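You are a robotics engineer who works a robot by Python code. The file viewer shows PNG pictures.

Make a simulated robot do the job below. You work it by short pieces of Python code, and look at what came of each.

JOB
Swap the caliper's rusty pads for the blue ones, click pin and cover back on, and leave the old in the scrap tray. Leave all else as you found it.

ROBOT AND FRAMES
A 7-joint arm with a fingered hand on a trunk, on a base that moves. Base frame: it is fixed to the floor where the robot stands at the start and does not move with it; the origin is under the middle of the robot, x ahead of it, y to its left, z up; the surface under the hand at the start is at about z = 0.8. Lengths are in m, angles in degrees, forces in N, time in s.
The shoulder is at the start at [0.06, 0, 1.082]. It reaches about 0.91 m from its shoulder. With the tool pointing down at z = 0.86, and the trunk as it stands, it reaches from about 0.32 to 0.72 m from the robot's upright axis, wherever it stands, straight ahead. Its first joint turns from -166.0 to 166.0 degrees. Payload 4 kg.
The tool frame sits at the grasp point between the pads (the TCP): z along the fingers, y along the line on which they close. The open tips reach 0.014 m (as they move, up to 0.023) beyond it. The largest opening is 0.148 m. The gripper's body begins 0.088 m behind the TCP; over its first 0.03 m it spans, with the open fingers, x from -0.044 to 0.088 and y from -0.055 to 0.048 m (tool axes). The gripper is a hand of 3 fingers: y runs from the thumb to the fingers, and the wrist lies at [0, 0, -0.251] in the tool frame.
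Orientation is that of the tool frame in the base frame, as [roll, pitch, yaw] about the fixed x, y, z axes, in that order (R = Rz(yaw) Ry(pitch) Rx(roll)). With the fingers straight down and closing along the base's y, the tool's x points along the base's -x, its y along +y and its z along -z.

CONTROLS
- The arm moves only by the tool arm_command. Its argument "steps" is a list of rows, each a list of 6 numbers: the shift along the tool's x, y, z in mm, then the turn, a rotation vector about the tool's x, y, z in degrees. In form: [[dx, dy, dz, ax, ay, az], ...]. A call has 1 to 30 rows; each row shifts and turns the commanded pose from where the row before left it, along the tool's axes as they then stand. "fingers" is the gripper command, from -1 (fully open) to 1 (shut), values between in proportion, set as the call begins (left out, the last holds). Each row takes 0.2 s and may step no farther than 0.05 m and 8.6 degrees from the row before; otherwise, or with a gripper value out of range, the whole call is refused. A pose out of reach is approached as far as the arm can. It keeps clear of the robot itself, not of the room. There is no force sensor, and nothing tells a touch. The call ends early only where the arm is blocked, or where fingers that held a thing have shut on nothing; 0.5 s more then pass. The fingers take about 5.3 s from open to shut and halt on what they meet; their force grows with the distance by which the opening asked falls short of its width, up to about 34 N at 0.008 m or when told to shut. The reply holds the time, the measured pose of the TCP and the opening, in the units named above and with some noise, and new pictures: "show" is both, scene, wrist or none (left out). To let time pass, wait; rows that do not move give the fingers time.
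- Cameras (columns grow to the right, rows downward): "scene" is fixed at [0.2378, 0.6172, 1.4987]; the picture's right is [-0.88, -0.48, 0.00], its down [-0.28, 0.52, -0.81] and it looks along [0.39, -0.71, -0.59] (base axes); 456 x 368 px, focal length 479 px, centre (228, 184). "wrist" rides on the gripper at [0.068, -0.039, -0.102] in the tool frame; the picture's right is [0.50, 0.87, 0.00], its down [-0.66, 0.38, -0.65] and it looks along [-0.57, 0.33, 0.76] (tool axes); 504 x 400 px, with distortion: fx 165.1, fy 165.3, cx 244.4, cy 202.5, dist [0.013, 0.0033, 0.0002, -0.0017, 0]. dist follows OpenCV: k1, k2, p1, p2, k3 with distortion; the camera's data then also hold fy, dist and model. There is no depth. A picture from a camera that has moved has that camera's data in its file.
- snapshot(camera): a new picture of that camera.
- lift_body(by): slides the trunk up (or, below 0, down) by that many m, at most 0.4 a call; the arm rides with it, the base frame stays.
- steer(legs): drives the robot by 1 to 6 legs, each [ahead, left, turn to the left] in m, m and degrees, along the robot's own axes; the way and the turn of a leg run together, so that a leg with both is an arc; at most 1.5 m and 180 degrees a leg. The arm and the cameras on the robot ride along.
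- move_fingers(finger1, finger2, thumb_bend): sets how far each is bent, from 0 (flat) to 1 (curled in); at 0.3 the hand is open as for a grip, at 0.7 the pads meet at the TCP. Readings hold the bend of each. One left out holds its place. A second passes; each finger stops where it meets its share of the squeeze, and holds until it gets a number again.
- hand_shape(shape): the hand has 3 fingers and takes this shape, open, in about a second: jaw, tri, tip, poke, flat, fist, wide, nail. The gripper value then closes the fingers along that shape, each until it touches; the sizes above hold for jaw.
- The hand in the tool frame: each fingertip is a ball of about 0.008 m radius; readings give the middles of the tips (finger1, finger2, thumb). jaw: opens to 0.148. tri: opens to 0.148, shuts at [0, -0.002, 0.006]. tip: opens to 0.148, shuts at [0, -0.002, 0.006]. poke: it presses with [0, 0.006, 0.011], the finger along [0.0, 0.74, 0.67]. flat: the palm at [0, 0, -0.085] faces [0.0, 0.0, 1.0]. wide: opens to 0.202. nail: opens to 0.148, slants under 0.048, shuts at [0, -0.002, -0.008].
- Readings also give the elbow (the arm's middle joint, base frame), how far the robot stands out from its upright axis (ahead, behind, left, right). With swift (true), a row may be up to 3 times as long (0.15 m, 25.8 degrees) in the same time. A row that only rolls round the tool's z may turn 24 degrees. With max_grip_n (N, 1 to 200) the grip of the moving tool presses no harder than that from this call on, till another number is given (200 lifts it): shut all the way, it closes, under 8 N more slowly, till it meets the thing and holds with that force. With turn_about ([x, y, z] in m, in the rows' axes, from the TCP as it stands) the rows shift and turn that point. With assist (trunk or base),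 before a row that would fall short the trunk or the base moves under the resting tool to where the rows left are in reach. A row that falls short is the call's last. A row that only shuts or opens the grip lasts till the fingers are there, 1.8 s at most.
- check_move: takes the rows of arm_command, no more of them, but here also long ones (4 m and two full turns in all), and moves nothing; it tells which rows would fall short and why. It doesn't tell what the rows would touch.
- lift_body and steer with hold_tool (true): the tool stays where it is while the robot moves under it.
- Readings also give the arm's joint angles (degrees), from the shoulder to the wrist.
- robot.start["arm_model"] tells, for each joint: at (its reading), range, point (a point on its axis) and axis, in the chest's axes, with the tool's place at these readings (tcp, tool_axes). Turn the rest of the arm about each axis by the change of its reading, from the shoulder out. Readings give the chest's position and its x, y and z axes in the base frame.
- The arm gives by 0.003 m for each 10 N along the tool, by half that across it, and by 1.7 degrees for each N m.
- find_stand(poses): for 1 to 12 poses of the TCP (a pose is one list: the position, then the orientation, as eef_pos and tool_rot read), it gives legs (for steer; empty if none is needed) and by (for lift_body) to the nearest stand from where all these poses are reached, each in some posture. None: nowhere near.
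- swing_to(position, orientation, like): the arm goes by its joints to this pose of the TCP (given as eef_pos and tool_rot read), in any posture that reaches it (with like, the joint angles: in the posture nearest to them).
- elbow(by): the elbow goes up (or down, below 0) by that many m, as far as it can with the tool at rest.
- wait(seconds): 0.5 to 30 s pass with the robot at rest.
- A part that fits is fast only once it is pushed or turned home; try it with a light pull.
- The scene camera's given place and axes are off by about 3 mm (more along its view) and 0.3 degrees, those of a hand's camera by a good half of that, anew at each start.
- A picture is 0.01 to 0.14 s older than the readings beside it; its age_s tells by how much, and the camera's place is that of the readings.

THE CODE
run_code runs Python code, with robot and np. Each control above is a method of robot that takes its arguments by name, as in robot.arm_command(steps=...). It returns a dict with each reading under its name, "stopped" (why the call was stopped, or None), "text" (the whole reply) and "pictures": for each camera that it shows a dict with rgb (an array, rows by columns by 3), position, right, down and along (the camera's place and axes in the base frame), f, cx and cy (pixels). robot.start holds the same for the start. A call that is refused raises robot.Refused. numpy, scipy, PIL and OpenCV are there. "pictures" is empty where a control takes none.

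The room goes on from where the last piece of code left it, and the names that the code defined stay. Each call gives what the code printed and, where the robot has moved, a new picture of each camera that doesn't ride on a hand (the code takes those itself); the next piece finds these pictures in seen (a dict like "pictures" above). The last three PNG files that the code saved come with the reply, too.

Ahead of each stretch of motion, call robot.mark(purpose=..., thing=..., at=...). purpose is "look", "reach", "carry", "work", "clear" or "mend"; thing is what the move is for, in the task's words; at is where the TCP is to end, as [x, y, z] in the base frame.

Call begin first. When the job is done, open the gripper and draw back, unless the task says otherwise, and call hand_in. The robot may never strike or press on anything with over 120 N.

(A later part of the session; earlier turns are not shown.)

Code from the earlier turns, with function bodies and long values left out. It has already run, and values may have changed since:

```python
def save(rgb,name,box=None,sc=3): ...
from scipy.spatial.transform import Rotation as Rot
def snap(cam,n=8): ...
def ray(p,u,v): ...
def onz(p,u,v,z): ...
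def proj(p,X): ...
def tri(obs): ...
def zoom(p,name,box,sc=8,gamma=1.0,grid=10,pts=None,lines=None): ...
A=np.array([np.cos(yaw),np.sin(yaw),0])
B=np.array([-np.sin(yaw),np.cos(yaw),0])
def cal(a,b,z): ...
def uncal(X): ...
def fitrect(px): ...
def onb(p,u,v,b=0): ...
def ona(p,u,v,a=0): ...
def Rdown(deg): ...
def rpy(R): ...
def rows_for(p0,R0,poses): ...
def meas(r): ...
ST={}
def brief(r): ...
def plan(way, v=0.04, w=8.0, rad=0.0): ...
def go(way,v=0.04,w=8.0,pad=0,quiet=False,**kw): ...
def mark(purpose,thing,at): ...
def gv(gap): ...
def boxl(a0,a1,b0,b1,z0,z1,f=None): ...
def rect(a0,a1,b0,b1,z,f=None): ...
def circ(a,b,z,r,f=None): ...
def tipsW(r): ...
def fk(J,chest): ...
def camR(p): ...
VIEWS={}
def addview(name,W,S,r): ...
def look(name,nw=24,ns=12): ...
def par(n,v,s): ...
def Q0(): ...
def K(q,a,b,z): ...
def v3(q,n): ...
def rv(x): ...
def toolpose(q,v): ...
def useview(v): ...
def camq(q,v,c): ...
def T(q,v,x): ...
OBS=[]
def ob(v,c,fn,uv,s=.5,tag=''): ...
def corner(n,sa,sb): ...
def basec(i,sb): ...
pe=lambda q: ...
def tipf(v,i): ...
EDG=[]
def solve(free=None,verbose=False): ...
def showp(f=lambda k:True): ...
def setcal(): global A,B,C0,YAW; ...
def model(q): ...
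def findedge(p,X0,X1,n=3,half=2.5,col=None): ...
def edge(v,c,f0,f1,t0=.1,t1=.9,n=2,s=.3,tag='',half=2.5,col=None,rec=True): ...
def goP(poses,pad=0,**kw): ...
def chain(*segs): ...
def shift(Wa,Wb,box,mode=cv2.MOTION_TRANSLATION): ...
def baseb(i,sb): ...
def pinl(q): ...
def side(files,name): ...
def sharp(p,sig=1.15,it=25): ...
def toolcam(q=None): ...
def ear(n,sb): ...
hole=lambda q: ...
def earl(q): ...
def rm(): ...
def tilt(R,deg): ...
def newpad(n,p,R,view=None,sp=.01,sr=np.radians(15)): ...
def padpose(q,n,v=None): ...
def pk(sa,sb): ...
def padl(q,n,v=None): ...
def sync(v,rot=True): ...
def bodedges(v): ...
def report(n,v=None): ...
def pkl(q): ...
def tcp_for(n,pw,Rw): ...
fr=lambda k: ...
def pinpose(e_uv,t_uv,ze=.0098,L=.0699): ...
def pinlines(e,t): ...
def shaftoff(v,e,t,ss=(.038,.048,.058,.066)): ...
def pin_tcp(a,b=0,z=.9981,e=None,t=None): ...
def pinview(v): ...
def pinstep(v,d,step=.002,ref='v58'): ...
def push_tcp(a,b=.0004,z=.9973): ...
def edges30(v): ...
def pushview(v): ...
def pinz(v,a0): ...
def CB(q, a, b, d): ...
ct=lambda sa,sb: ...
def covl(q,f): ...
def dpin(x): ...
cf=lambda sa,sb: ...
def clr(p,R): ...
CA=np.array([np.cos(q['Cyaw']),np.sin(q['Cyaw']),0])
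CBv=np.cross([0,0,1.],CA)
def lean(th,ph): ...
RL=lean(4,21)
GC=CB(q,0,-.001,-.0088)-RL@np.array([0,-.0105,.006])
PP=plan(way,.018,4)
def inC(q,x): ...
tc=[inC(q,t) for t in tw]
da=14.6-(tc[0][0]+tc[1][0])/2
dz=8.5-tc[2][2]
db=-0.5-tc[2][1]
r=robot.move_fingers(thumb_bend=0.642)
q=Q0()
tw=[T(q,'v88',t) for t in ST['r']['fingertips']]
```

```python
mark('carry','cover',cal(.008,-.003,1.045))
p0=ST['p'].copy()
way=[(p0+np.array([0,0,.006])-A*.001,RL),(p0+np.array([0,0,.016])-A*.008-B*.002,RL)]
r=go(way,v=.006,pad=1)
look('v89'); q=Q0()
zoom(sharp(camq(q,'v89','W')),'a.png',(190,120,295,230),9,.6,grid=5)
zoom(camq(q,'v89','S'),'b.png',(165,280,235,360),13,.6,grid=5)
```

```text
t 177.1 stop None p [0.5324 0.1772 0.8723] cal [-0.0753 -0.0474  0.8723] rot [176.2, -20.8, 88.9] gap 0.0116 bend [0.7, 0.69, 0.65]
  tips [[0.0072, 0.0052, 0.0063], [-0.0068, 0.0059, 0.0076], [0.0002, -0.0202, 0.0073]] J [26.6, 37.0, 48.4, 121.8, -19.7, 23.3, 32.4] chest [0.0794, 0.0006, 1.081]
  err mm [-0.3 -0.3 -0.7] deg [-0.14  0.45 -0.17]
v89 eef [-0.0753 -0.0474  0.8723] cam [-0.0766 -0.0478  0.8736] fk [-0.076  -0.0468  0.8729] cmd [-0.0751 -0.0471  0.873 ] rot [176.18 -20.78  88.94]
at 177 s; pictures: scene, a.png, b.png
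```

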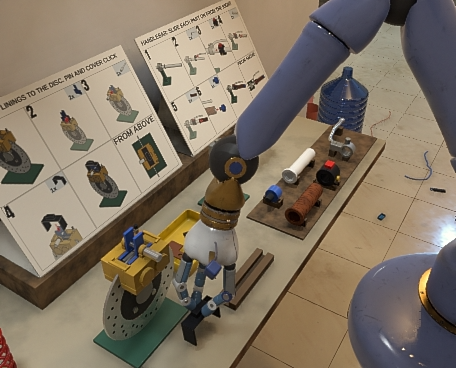

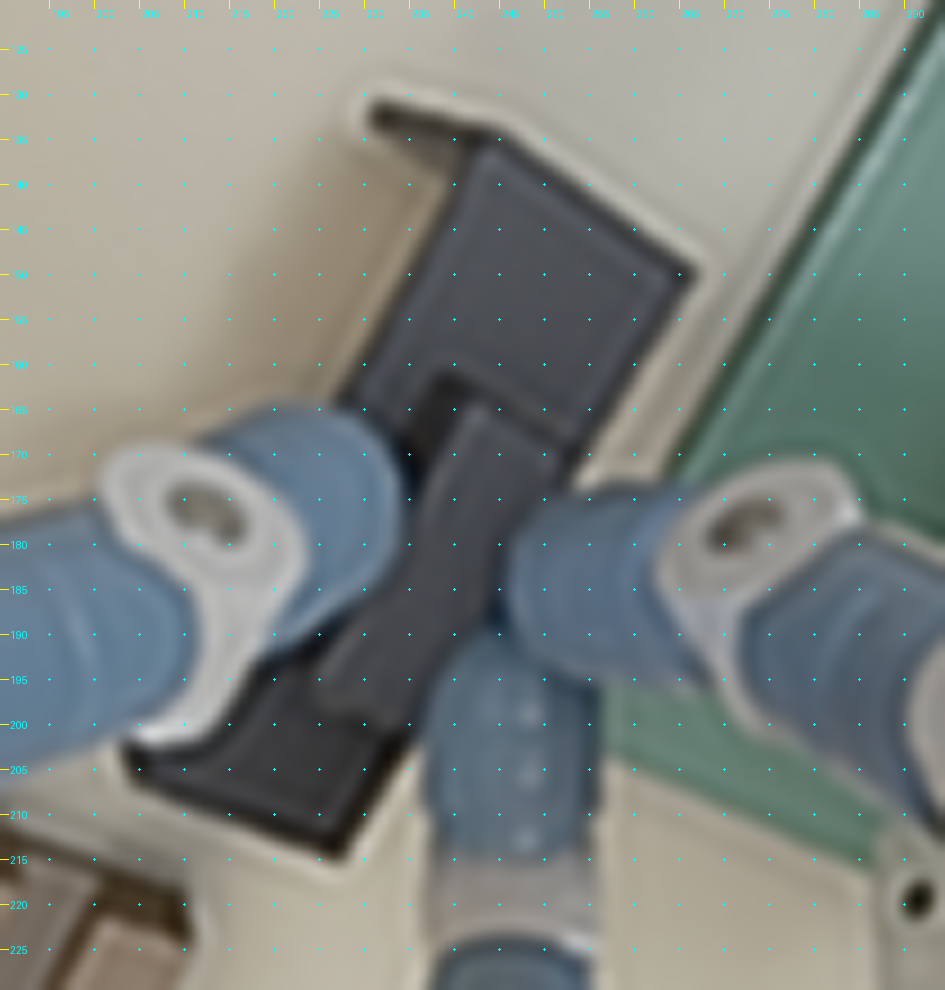

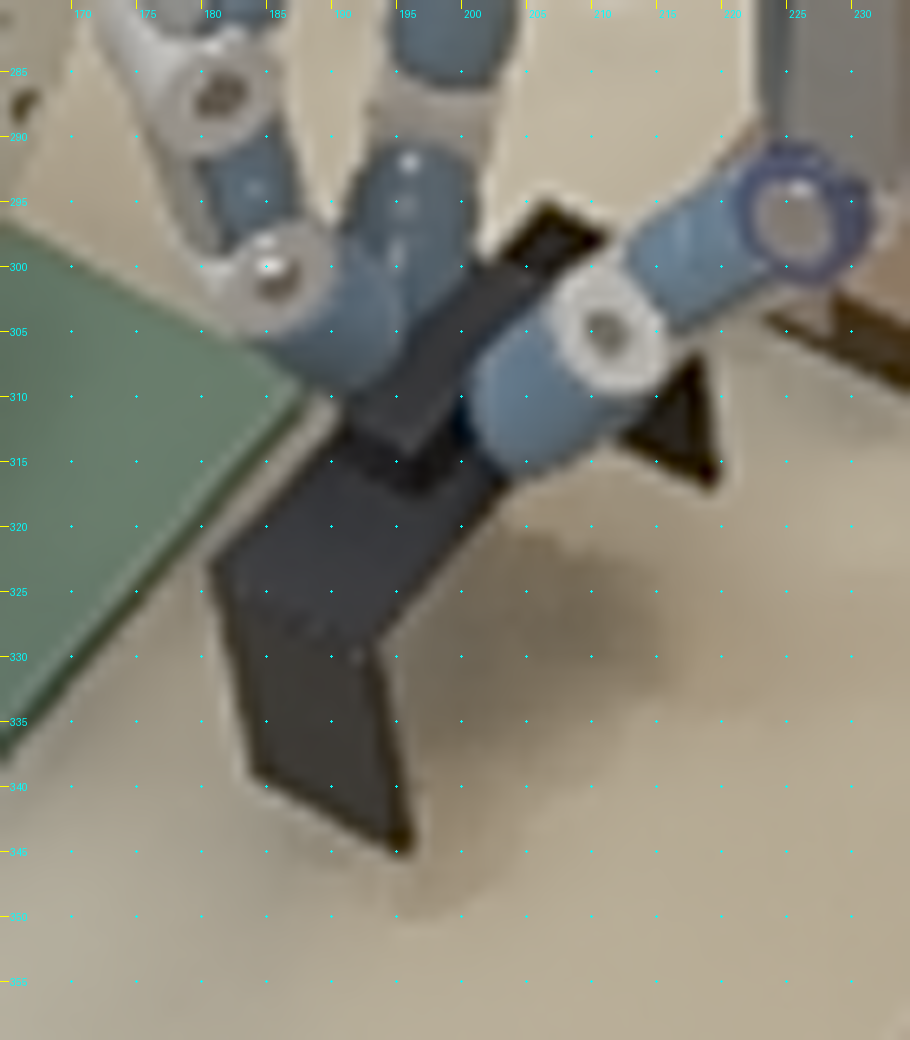

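```python
q=Q0()
RH0=RL.T@Rot.from_euler('z',q['Cyaw']).as_matrix()
def newH(n,init=None):
    for i,ax in enumerate('xyz'):
        par(n+'_'+ax,[-.003,-.008,.015][i] if init is None else Q0()[init+'_'+ax],.004); par(n+'_r'+ax,0 if init is None else Q0()[init+'_r'+ax],.15)
def Hpose(q,n): return v3(q,n+'_'),rv(v3(q,n+'_r'))@RH0
def HC(q,n,v,a,b,d):
    t,Rh=Hpose(q,n); return T(q,v,t+Rh@np.array([a,b,-d]))
ht=lambda n,v,sa,sb:(lambda q:HC(q,n,v,sa*q['cov_a'],sb*q['cov_b'],0))
hf=lambda n,v,sa,sb:(lambda q:HC(q,n,v,sa*q['cov_a'],sb*q['cov_b'],q['cov_h']))
newH('HA'); n1=len(OBS); v='v89'
for c,f,uv in [('W',ht('HA',v,1,1),(267.5,149.7)),('W',ht('HA',v,1,-1),(227.6,215.6)),('W',ht('HA',v,-1,-1),(203.6,206.3)),('W',hf('HA',v,-1,1),(231,129.9)),
   ('S',ht('HA',v,1,1),(180.2,322.8)),('S',ht('HA',v,1,-1),(206.5,294.8)),('S',ht('HA',v,-1,1),(193.3,329)),('S',hf('HA',v,1,1),(184,339.3)),('S',hf('HA',v,-1,1),(196.5,345.8))]: ob(v,c,f,uv,.4,'hand')
solve(lambda k:k[:2]=='HA' or k[:3]==v); q=Q0()
for v_,c,fn,uv,s,tag in OBS[n1:]: print(v_,c,np.round(proj(camq(q,v_,c),fn(q))[0]-uv,2))
RK=Rot.from_euler('z',q['cyaw']).as_matrix()
def covstate(n,v):
    q=Q0(); t,Rh=Hpose(q,n); p_,R_=toolpose(q,v)
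    print(n,v,'in hand',np.round(t*1000,1),np.round(np.degrees(v3(q,n+'_r')),1),'| top',np.round(uncal(HC(q,n,v,0,0,0))*1000,1),'rot(A,B,Z)',np.round(Rot.from_matrix(RK.T@R_@Rh).as_rotvec(degrees=True),1),
      'feet',[np.round(uncal(HC(q,n,v,0,s*q['cov_b'],q['cov_h']))*1000,1) for s in (1,-1)])
covstate('HA',v)
def place(n,a,b,z):
    t,Rh=Hpose(Q0(),n); R_=RK@Rh.T; return cal(a,b,z)-R_@t,R_
print(uncal(place('HA',0,0,1.028)[0]),Rot.from_matrix(place('HA',0,0,1.028)[1]).as_euler('xyz',degrees=True))
zoom(sharp(camq(q,v,'W')),'a.png',(190,120,295,230),9,.6,grid=5,lines=covl(q,lambda a,b,d:HC(q,'HA',v,a,b,d)))
zoom(camq(q,v,'S'),'b.png',(165,280,235,360),13,.6,grid=5,lines=covl(q,lambda a,b,d:HC(q,'HA',v,a,b,d)))
zoom(camq(q,'v0','S'),'c.png',(95,205,185,285),11,.7,grid=5,lines=covl(q,lambda a,b,d:cal(a,b,q['cov_z']-d)))
```

```text
cost 342.8 n 705
v89 W [-0.22 -0.16]
v89 W [-0.24  0.16]
v89 W [0.04 0.68]
v89 W [ 0.18 -0.19]
v89 S [0.4  0.15]
v89 S [ 0.05 -0.11]
v89 S [-0.57  0.14]
v89 S [0.02 0.27]
v89 S [-0.63  0.06]
HA v89 in hand [-4.  -8.4 18.8] [ 4.4 -0.   4.9] | top [-83.4 -45.3 853.6] rot(A,B,Z) [-0.1  6.3 -2.1] feet [array([-86.5,  -9.5, 812.7]), array([-89.2, -81. , 813. ])]
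[ 0.0052 -0.0026  1.0482] [169.5091 -20.3399  93.4183]
at 177 s; pictures: a.png, b.png, c.png
```

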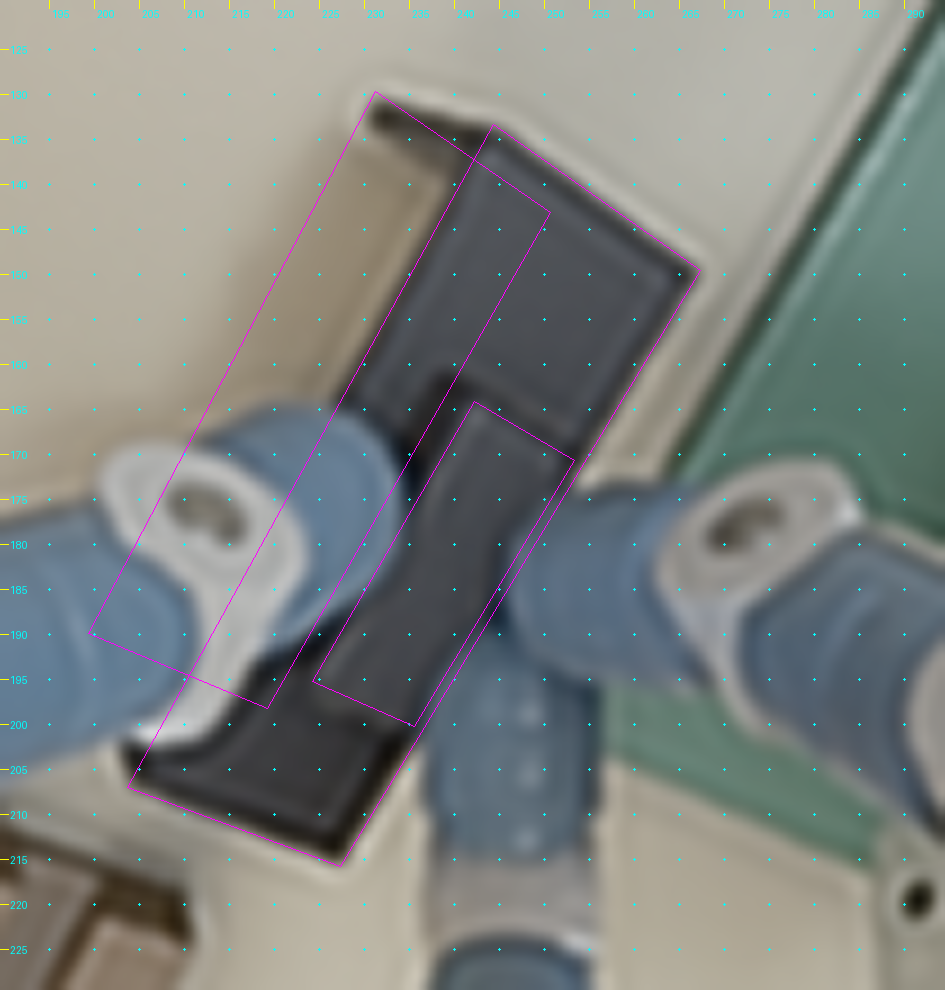

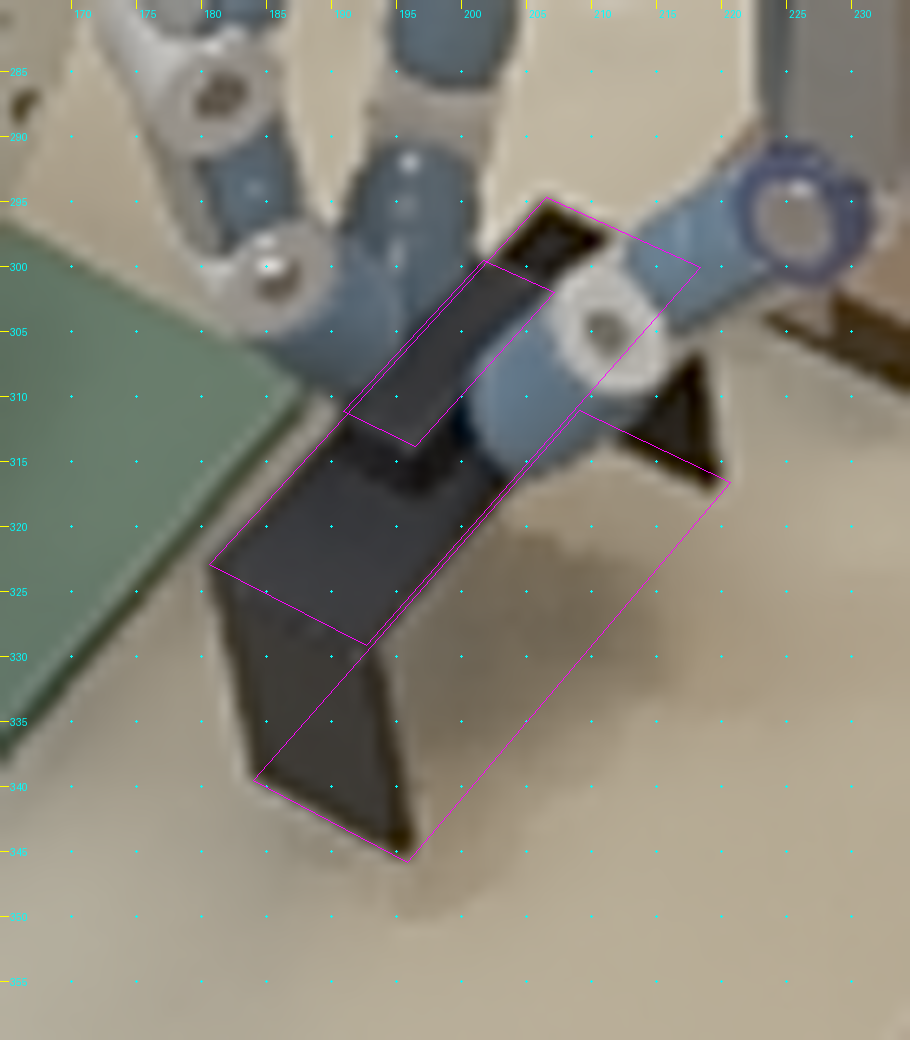

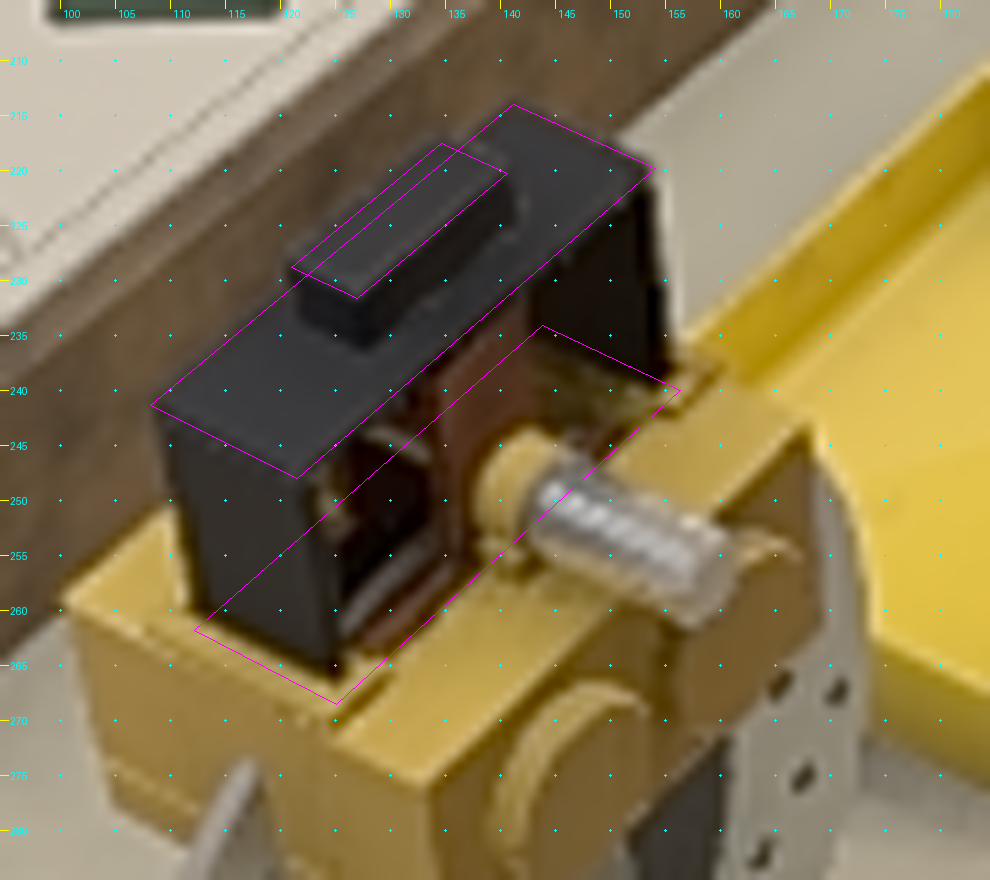

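```python
pS,RS_=place('HA',0,0,1.028)
mark('carry','cover',pS)
way=[(cal(-.090,-.046,.893),RS_)]
r=go(way,v=.006,w=2,pad=0)
look('v90'); q=Q0()
for box in [(236,128,270,158),(205,200,233,220),(228,126,246,140)]:
    print(shift(VIEWS['v89']['W'],VIEWS['v90']['W'],box))
zoom(sharp(camq(q,'v90','W')),'a.png',(190,120,295,230),9,.6,grid=5,lines=covl(q,lambda a,b,d:HC(q,'HA','v90',a,b,d)))
u=proj(camq(q,'v90','S'),[HC(q,'HA','v90',0,0,.01)])[0].astype(int)
zoom(camq(q,'v90','S'),'b.png',(u[0]-35,u[1]-38,u[0]+35,u[1]+35),13,.6,grid=5,lines=covl(q,lambda a,b,d:HC(q,'HA','v90',a,b,d)))
```

```text
t 178.7 stop None p [0.517  0.1816 0.8922] cal [-0.091  -0.0439  0.8922] rot [169.6, -20.2, 93.3] gap 0.0116 bend [0.7, 0.69, 0.65]
  tips [[0.0072, 0.0052, 0.0063], [-0.0068, 0.0059, 0.0076], [0.0002, -0.0202, 0.0073]] J [28.1, 30.1, 50.6, 128.5, -20.0, 16.9, 32.3] chest [0.0793, 0.0007, 1.081]
  err mm [-0.9  2.1 -0.8] deg [-0.14  0.08 -0.09]
v90 eef [-0.091  -0.0439  0.8922] cam [-0.09   -0.0459  0.8923] fk [-0.0901 -0.0446  0.8923] cmd [-0.09  -0.046  0.893] rot [169.58 -20.23  93.28]
(array([0.19, 0.14]), 0.988)
(array([ 0.15, -0.23]), 0.954)
(array([ 0.39, -0.24]), 0.961)
at 179 s; pictures: scene, a.png, b.png
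```

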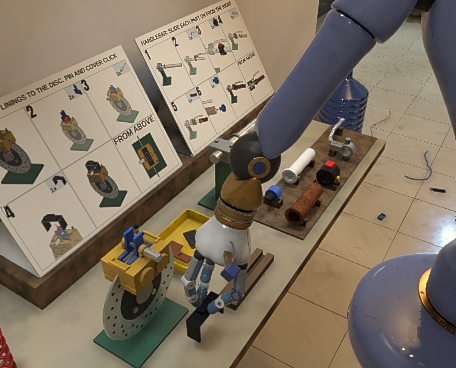

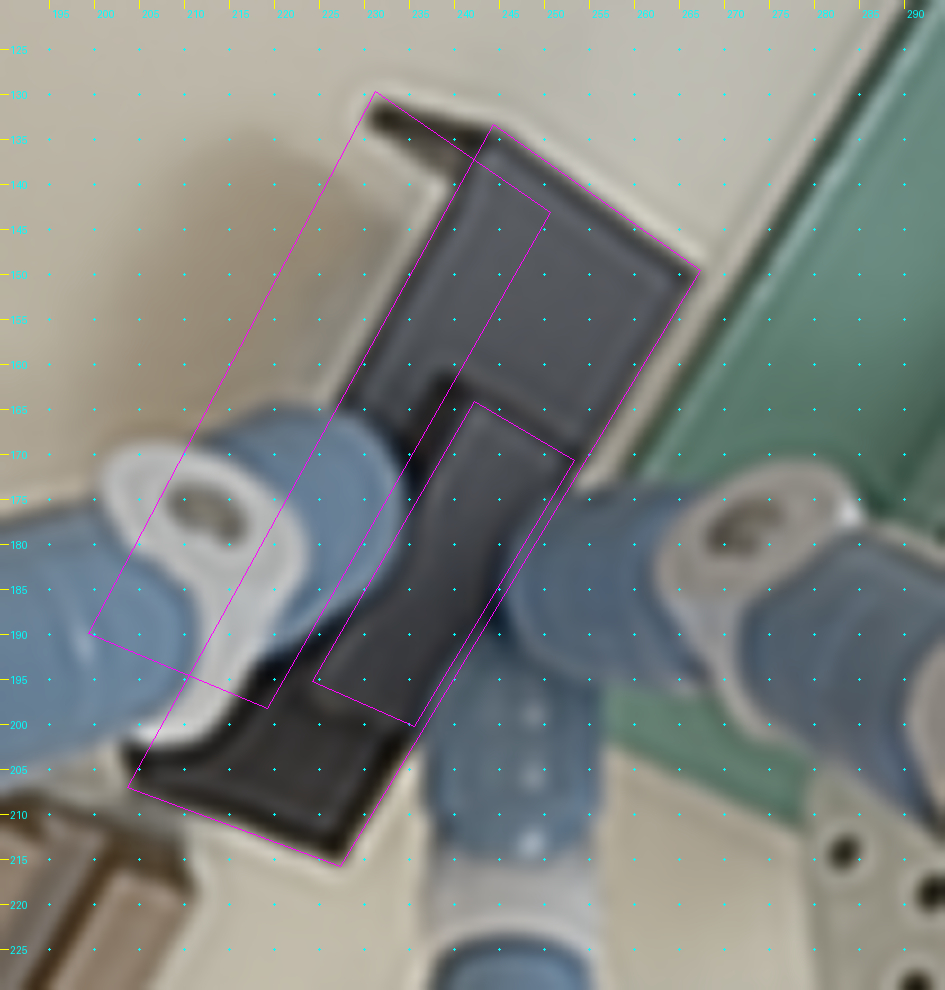

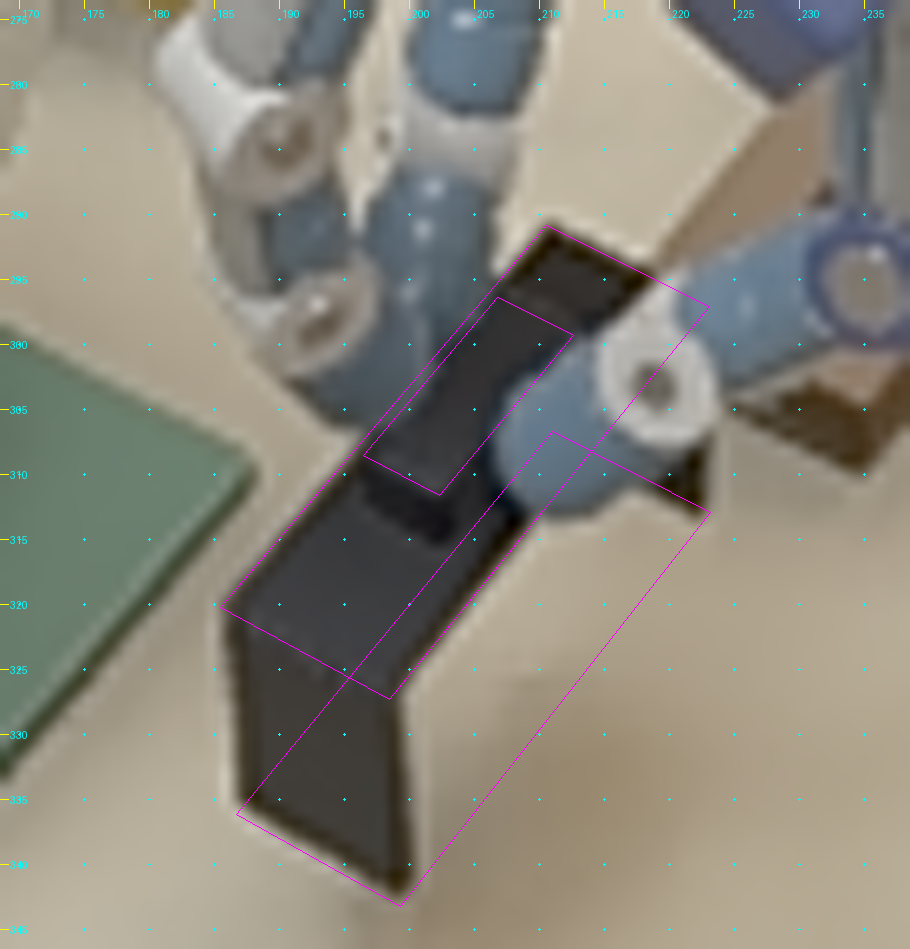

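```python
pS,RS_=place('HA',0,0,1.028)
mark('carry','cover',pS)
up=lambda z:np.array([0,0,z])
way=[(cal(-.089,-.025,1.0),RS_),(cal(-.078,-.008,1.050),RS_),(cal(-.055,-.003,1.066),RS_),(pS+up(.017)-A*.02,RS_),(pS+up(.011),RS_)]
PP=plan(way,.016,4); print(len(PP),[round(clr(p_,R_)*1000) for p_,R_ in PP])
ck=robot.check_move(steps=rows_for(ST['p'],ST['R'],PP+[(pS-up(.008),RS_)])); print(ck['text'])
assert 'every row is in reach' in ck['text']
r=goP(PP,pad=1)
look('v91'); q=Q0()
for box in [(236,128,270,158),(205,200,233,220),(228,126,246,140)]:
    print(shift(VIEWS['v89']['W'],VIEWS['v91']['W'],box))
LB=rect(-q['bod_a'],q['bod_a'],-q['bod_b'],q['bod_b'],q['bod_z'])+rect(-q['cov_a'],q['cov_a'],-q['cov_b'],q['cov_b'],.989)+circ(-.0474,0,.9978,.0062)
zoom(sharp(camq(q,'v91','W')),'a.png',(170,100,290,230),8,.7,grid=5,lines=covl(q,lambda a,b,d:HC(q,'HA','v91',a,b,d))+LB)
zoom(camq(q,'v91','S'),'b.png',(95,195,175,280),12,.7,grid=5,lines=covl(q,lambda a,b,d:HC(q,'HA','v91',a,b,d)))
```

```text
17 [32, 37, 46, 55, 66, 74, 84, 93, 102, 112, 121, 126, 129, 126, 123, 118, 115]
every row is in reach
fingertips at the last pose, as now bent (base frame): [[0.622, 0.227, 1.038], [0.623, 0.215, 1.032], [0.597, 0.221, 1.03]]
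t 182.6 stop None p [0.6146 0.2168 1.0583] cal [ 0.0043 -0.0029  1.0583] rot [169.7, -20.2, 93.3] gap 0.0115 bend [0.7, 0.69, 0.65]
  tips [[0.0057, 0.0056, 0.0061], [-0.0068, 0.0059, 0.0076], [0.0002, -0.0202, 0.0073]] J [27.6, 30.6, 61.1, 95.1, -15.6, 51.4, 31.9] chest [0.0794, 0.0007, 1.0813]
  err mm [-0.9 -0.3 -0.9] deg [-0.15  0.17 -0.05]
v91 eef [ 0.0043 -0.0029  1.0583] cam [ 0.0053 -0.0029  1.0581] fk [ 0.0049 -0.0022  1.0572] cmd [ 0.0052 -0.0026  1.0592] rot [169.65 -20.17  93.33]
(array([-0.66, -0.09]), 0.976)
(array([-0.33,  0.08]), 0.955)
(array([-1.27,  0.21]), 0.951)
at 183 s; pictures: scene, a.png, b.png
```

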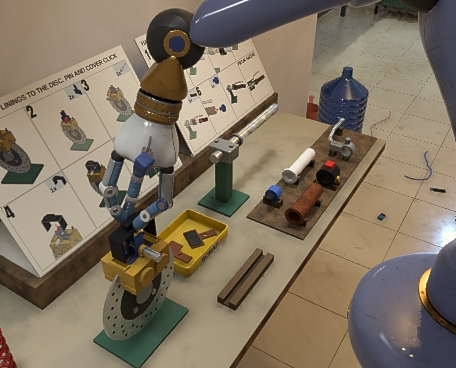

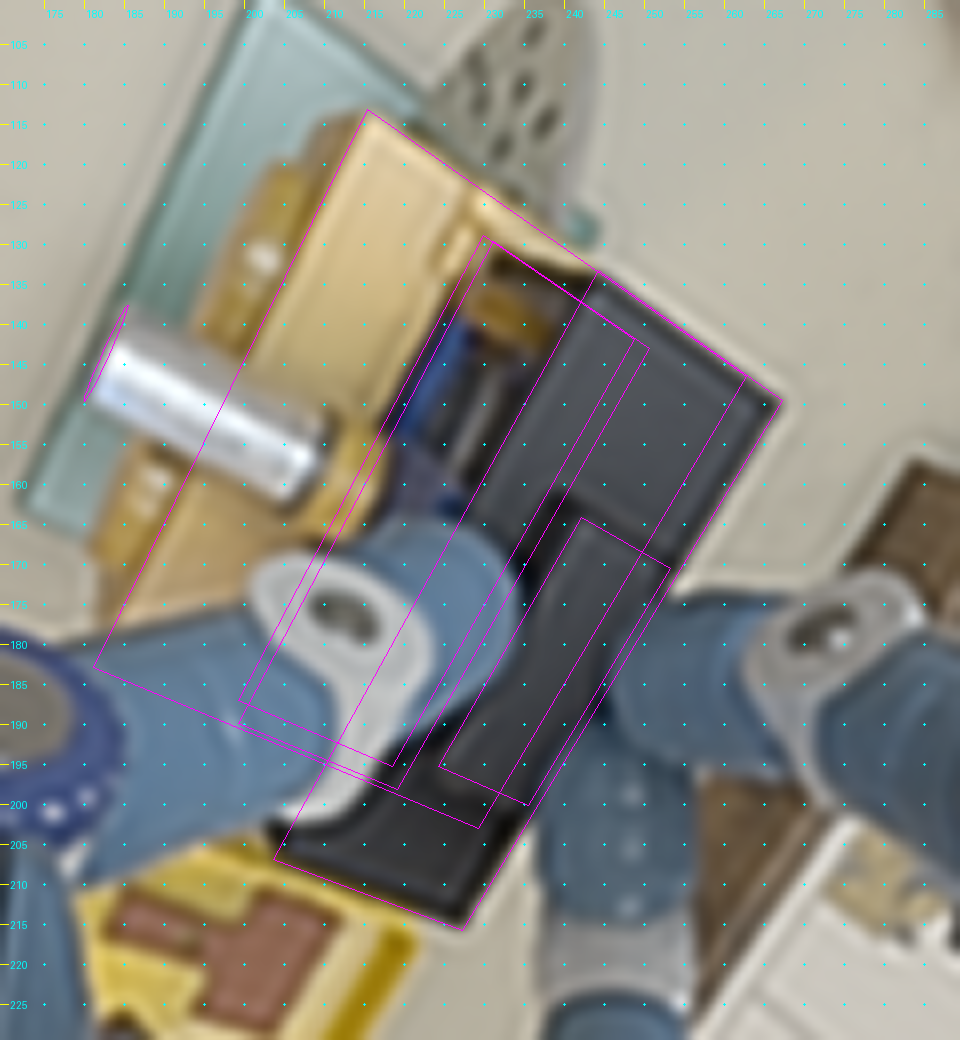

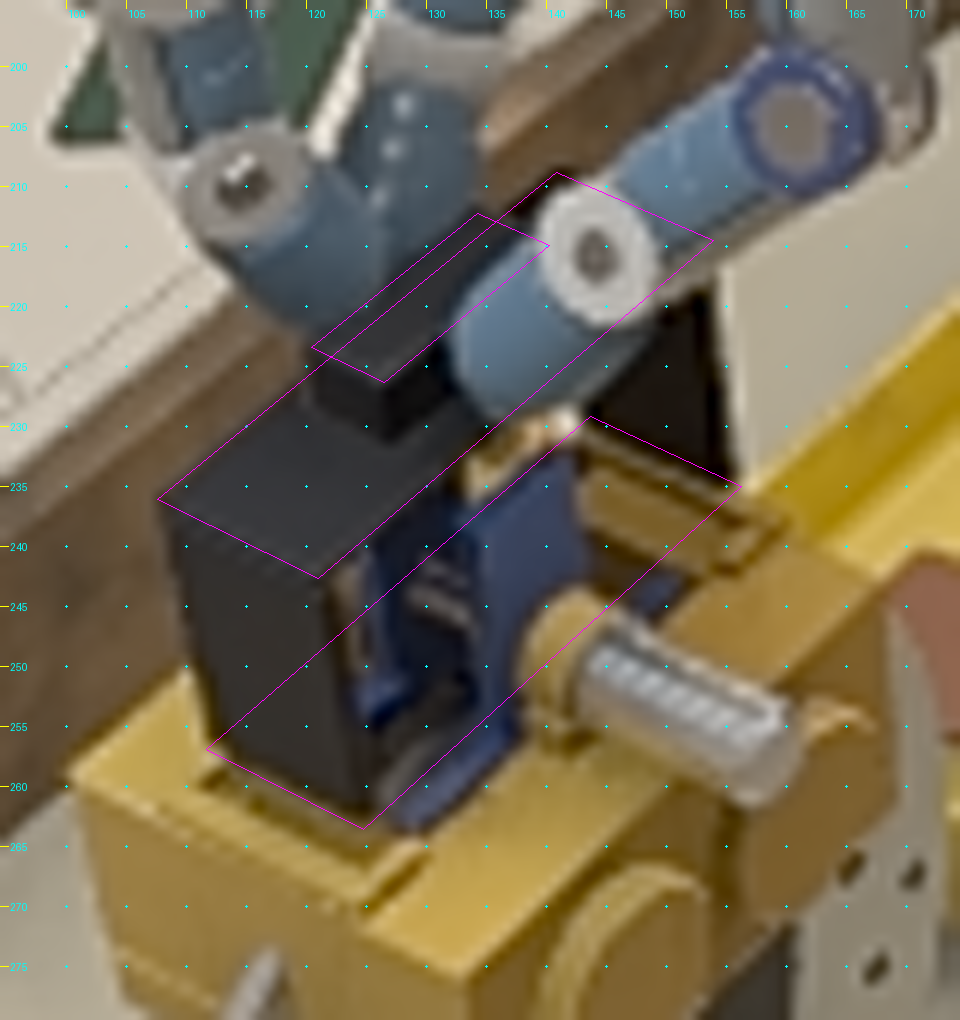

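```python
def fitcov(n,v,init,verbose=True):
    newH(n,init); e0=len(EDG)
    for it in range(2):
        del EDG[e0:]
        t_=lambda sa,sb:ht(n,v,sa,sb); f_=lambda sa,sb:hf(n,v,sa,sb)
        edge(v,'W',corner('bod',-1,1),corner('bod',1,1),.04,.22,n=2,tag='bod b1',s=.4)
        edge(v,'W',corner('bod',-1,1),corner('bod',-1,-1),.05,.38,tag='bod a0')
        edge(v,'W',t_(-1,1),t_(1,1),.3,.9,tag='c b1')
        edge(v,'W',t_(1,1),t_(1,-1),.04,.28,tag='c a1')
        edge(v,'W',t_(1,1),t_(1,-1),.82,.96,n=1,tag='c a1b')
        edge(v,'W',t_(-1,-1),t_(1,-1),.15,.9,tag='c b0')
        edge(v,'S',t_(1,1),f_(1,1),.75,.9,n=1,tag='leg a1')
        edge(v,'S',t_(1,1),f_(1,1),.1,.5,n=1,tag='leg a1 up',col=[1,0,-1])
        edge(v,'S',t_(1,1),t_(1,-1),.04,.3,n=1,tag='top a1',col=[1,0,-1])
        edge(v,'S',t_(-1,-1),f_(-1,-1),.3,.75,n=2,tag='leg b0')
        solve(lambda k:k[:2]==n or k[:len(v)+1]==v+'_')
    q=Q0()
    if verbose:
        for v_,c,fn,uv,nn,s,tag in EDG[e0:]: print(c,tag,np.round(((proj(camq(q,v_,c),fn(q))-uv)*nn).sum(1),2))
    covstate(n,v)
fitcov('HB','v91','HA'); q=Q0()
zoom(sharp(camq(q,'v91','W')),'a.png',(210,110,275,165),15,.7,grid=5,lines=covl(q,lambda a,b,d:HC(q,'HB','v91',a,b,d)))
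zoom(camq(q,'v91','S'),'b.png',(100,205,165,275),14,.55,grid=5,lines=covl(q,lambda a,b,d:HC(q,'HB','v91',a,b,d)))
zoom(sharp(camq(q,'v91','W')),'c.png',(210,110,275,165),15,.7,grid=5)
```

```text
cost 345.2 n 721
cost 344.6 n 721
W bod b1 [0.13 0.13]
W bod a0 [0.02 0.32]
W c b1 [ 0.06 -0.05]
W c a1 [-0.04 -0.05]
W c a1b [-0.18]
W c b0 [-0.2 -0. ]
S leg a1 [0.22]
S leg a1 up [-0.3]
S top a1 [0.1]
S leg b0 [-0.28 -0.08]
HB v91 in hand [-4.  -8.6 18.2] [4.5 1.2 4.7] | top [  -0.8   -0.5 1038.6] rot(A,B,Z) [1.  0.2 0.4] feet [array([ -1.2,  36. , 998.2]), array([ -0.7, -35.6, 996.9])]
at 183 s; pictures: a.png, b.png, c.png
```

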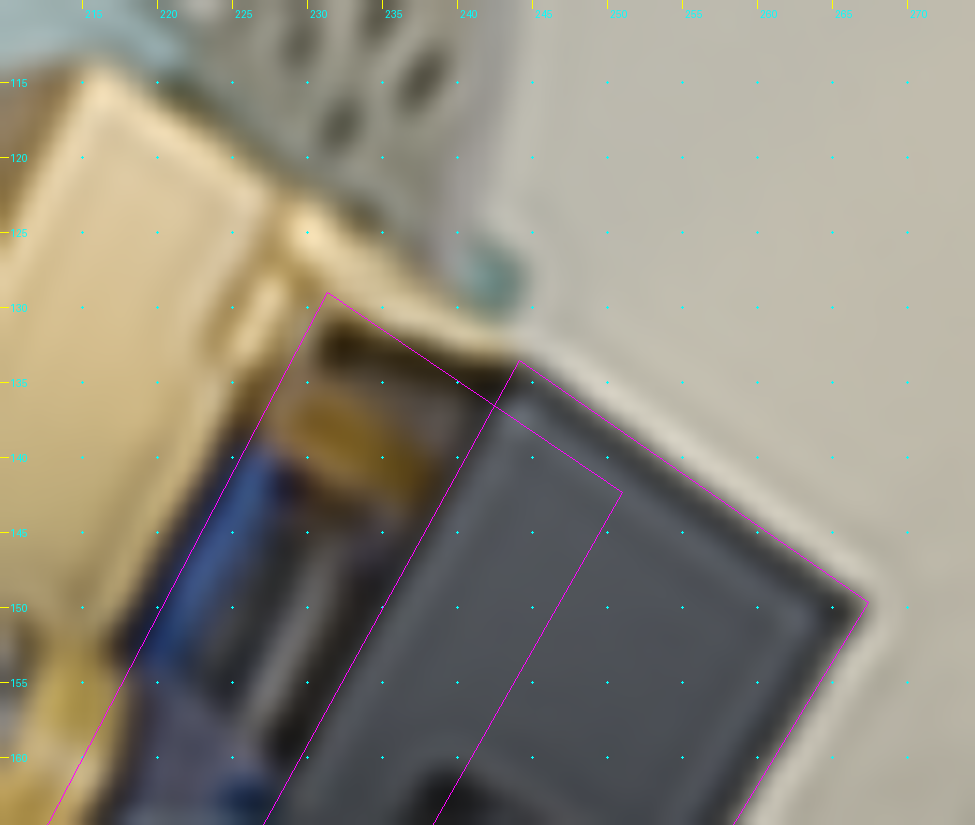

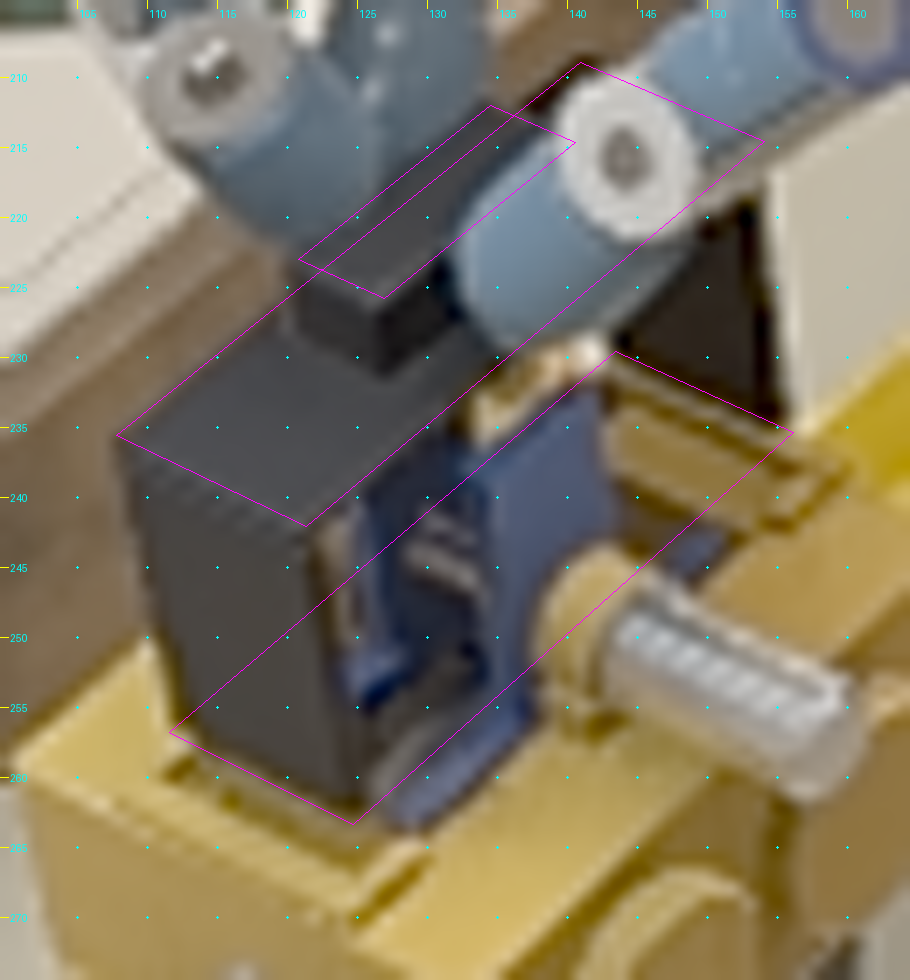

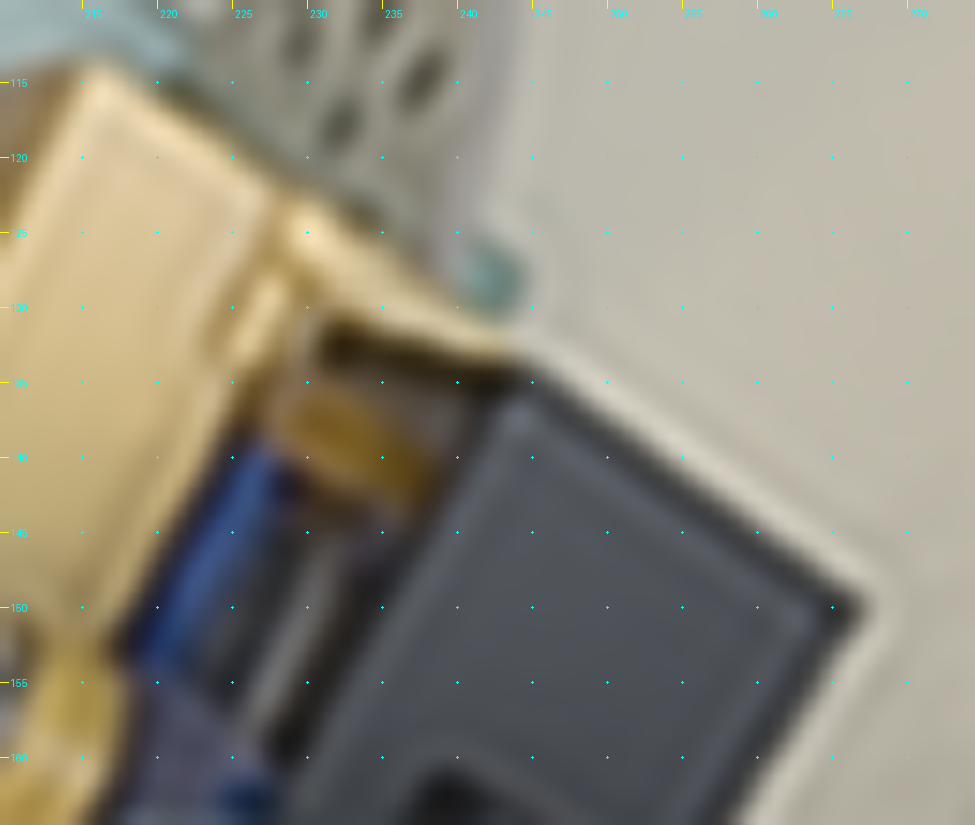

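```python
mark('carry','cover',pS)
r=go([(ST['p']+A*.0008+B*.0007+up(-.0072),ST['R'])],v=.003,pad=1)
look('v92'); fitcov('HC','v92','HA'); q=Q0()
LS=covl(q,lambda a,b,d:cal(a,b,q['cov_z']-d))
zoom(sharp(camq(q,'v92','W')),'a.png',(210,110,275,165),15,.7,grid=5,lines=LS)
zoom(camq(q,'v92','S'),'b.png',(100,205,165,275),14,.55,grid=5)
zoom(camq(q,'v0','S'),'c.png',(100,205,165,275),14,.55,grid=5)
```

```text
t 183.9 stop None p [0.6164 0.2195 1.0504] cal [ 0.006  -0.0001  1.0504] rot [169.6, -20.3, 93.3] gap 0.0115 bend [0.7, 0.68, 0.65]
  tips [[0.0068, 0.0062, 0.0049], [-0.0077, 0.0065, 0.0073], [0.0002, -0.0202, 0.0073]] J [26.9, 31.1, 60.5, 95.5, -16.1, 50.4, 32.3] chest [0.0794, 0.0006, 1.0813]
  err mm [ 0.1  1.8 -1.6] deg [-0.04  0.08 -0.09]
v92 eef [ 0.006  -0.0001  1.0504] cam [ 0.0066 -0.0011  1.0503] fk [0.0058 0.0002 1.0508] cmd [ 0.006  -0.0019  1.052 ] rot [169.65 -20.34  93.28]
cost 350.2 n 737
cost 349.6 n 737
W bod b1 [0.21 0.01]
W bod a0 [0.09 0.29]
W c b1 [ 0.09 -0.14]
W c a1 [-0.06 -0.07]
W c a1b [-0.02]
W c b0 [ 0.12 -0.1 ]
S leg a1 [0.2]
S leg a1 up [-0.14]
S top a1 [0.23]
S leg b0 [-0.07 -0.06]
HC v92 in hand [-3.8 -8.6 17.9] [5.7 4.9 4.6] | top [   0.3    1.6 1031.1] rot(A,B,Z) [4.8 1.4 1.3] feet [array([ -1.5,  40.7, 993.3]), array([  0. , -30.6, 987.3])]
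at 184 s; pictures: scene, a.png, b.png, c.png
```

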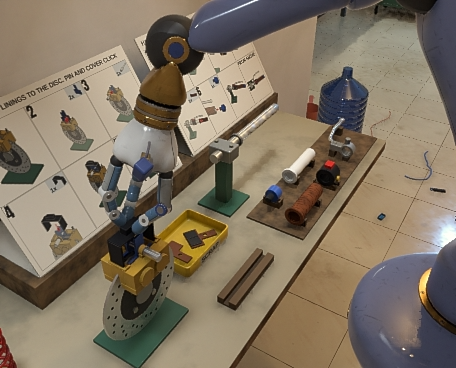

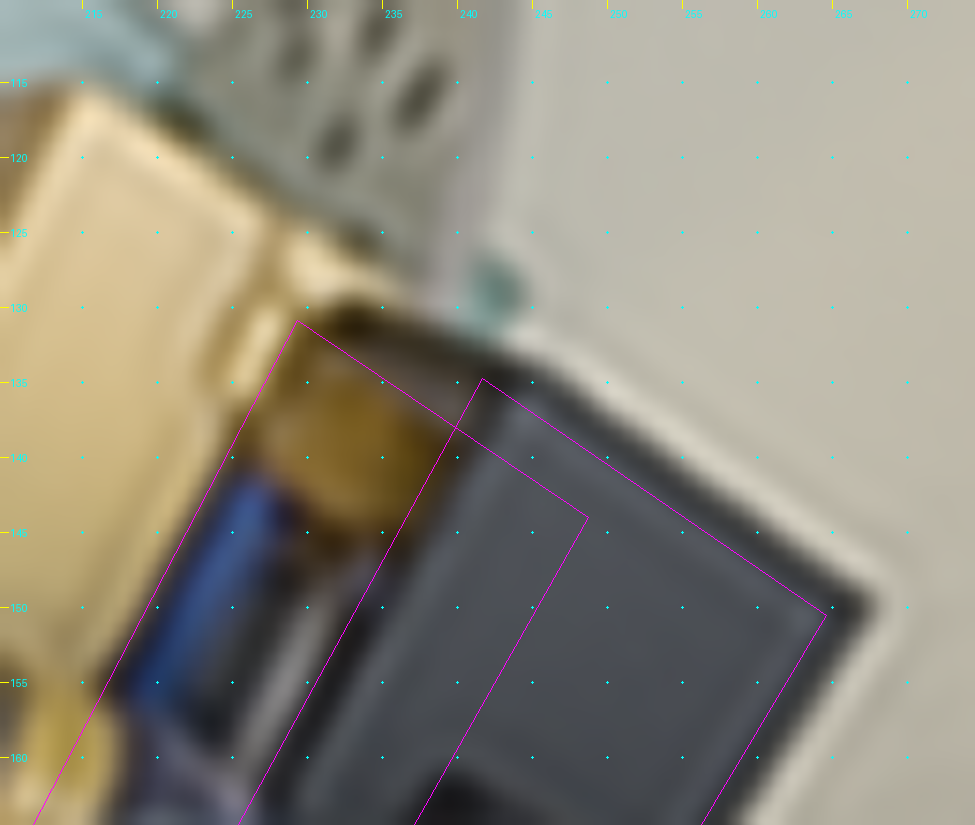

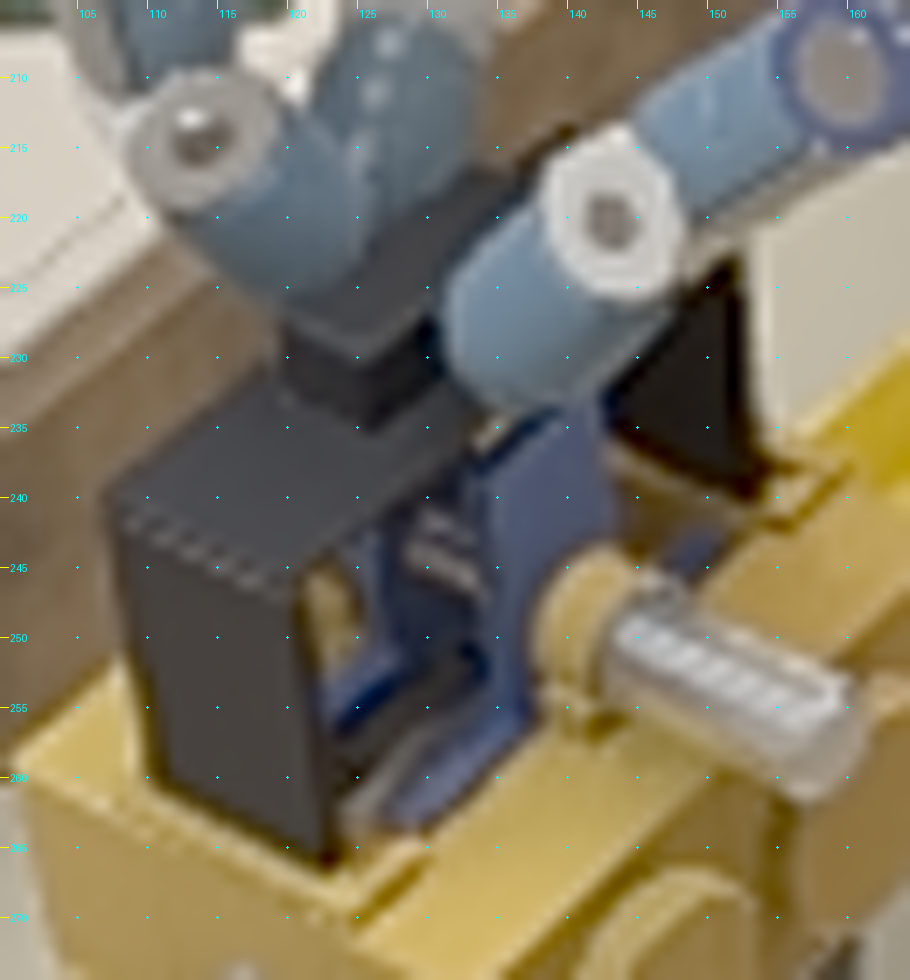

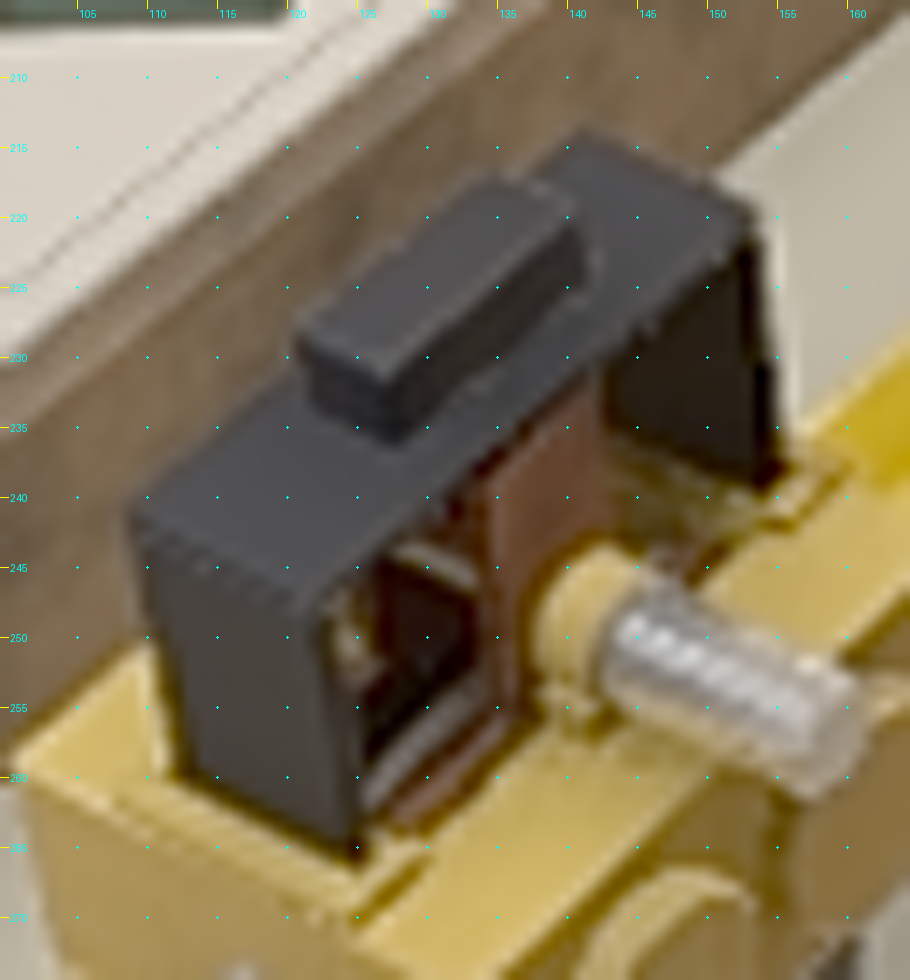

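```python
def fitcov2(n,v,pts):
    o0=len(OBS)
    for c,kind,sa,sb,uv in pts: ob(v,c,(ht if kind=='t' else hf)(n,v,sa,sb),uv,.3,'hand')
    solve(lambda k:k[:2]==n or k[:len(v)+1]==v+'_'); q=Q0()
    for v_,c,fn,uv,s,tag in OBS[o0:]: print(v_,c,np.round(proj(camq(q,v_,c),fn(q))[0]-uv,2))
    covstate(n,v)
fitcov2('HC','v92',[('S','f',1,1,(110.2,260.5)),('S','f',-1,1,(123,267.4)),('S','t',1,1,(106.6,239.7)),('S','t',-1,1,(119.8,246.3)),('S','t',1,-1,(140,213.2)),('W','f',-1,1,(232,128.3))])
fitcov2('HB','v91',[('S','f',1,1,(111.8,256.4)),('S','f',-1,1,(124.7,263)),('W','f',-1,1,(230.8,130))])
q=Q0()
zoom(sharp(camq(q,'v92','W')),'a.png',(195,115,280,225),9,.7,grid=5,lines=covl(q,lambda a,b,d:HC(q,'HC','v92',a,b,d)))
zoom(camq(q,'v92','S'),'b.png',(100,205,165,275),14,.55,grid=5,lines=covl(q,lambda a,b,d:HC(q,'HC','v92',a,b,d)))
LR=rect(-.0126,.0126,.0325,.0358,.9866)+rect(-.015,.015,.0275,.0395,.9895)
zoom(sharp(camq(q,'v80','W')),'c.png',(180,130,240,175),16,.9,grid=5,lines=LR)
```

```text
cost 363.1 n 749
v92 S [-0.21  0.39]
v92 S [0.01 0.19]
v92 S [-0.01 -0.07]
v92 S [ 0.21 -0.08]
v92 S [-0.07  0.34]
v92 W [0.21 0.05]
HC v92 in hand [-3.8 -8.4 18.7] [4.3 2.  4.9] | top [   0.6    1.8 1031.2] rot(A,B,Z) [2.  0.1 0.1] feet [array([  0.5,  38.9, 991.5]), array([  0.6, -32.6, 989. ])]
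cost 363.1 n 755
v91 S [-0.06  0.17]
v91 S [0.12 0.28]
v91 W [ 0.39 -0.1 ]
HB v91 in hand [-4.  -8.5 18.4] [ 4.2 -0.1  4.7] | top [  -0.6   -0.5 1038.7] rot(A,B,Z) [-0.2 -0.1  0.1] feet [array([ -0.5,  35.1, 997.6]), array([ -0.5, -36.4, 997.8])]
at 184 s; pictures: a.png, b.png, c.png
```

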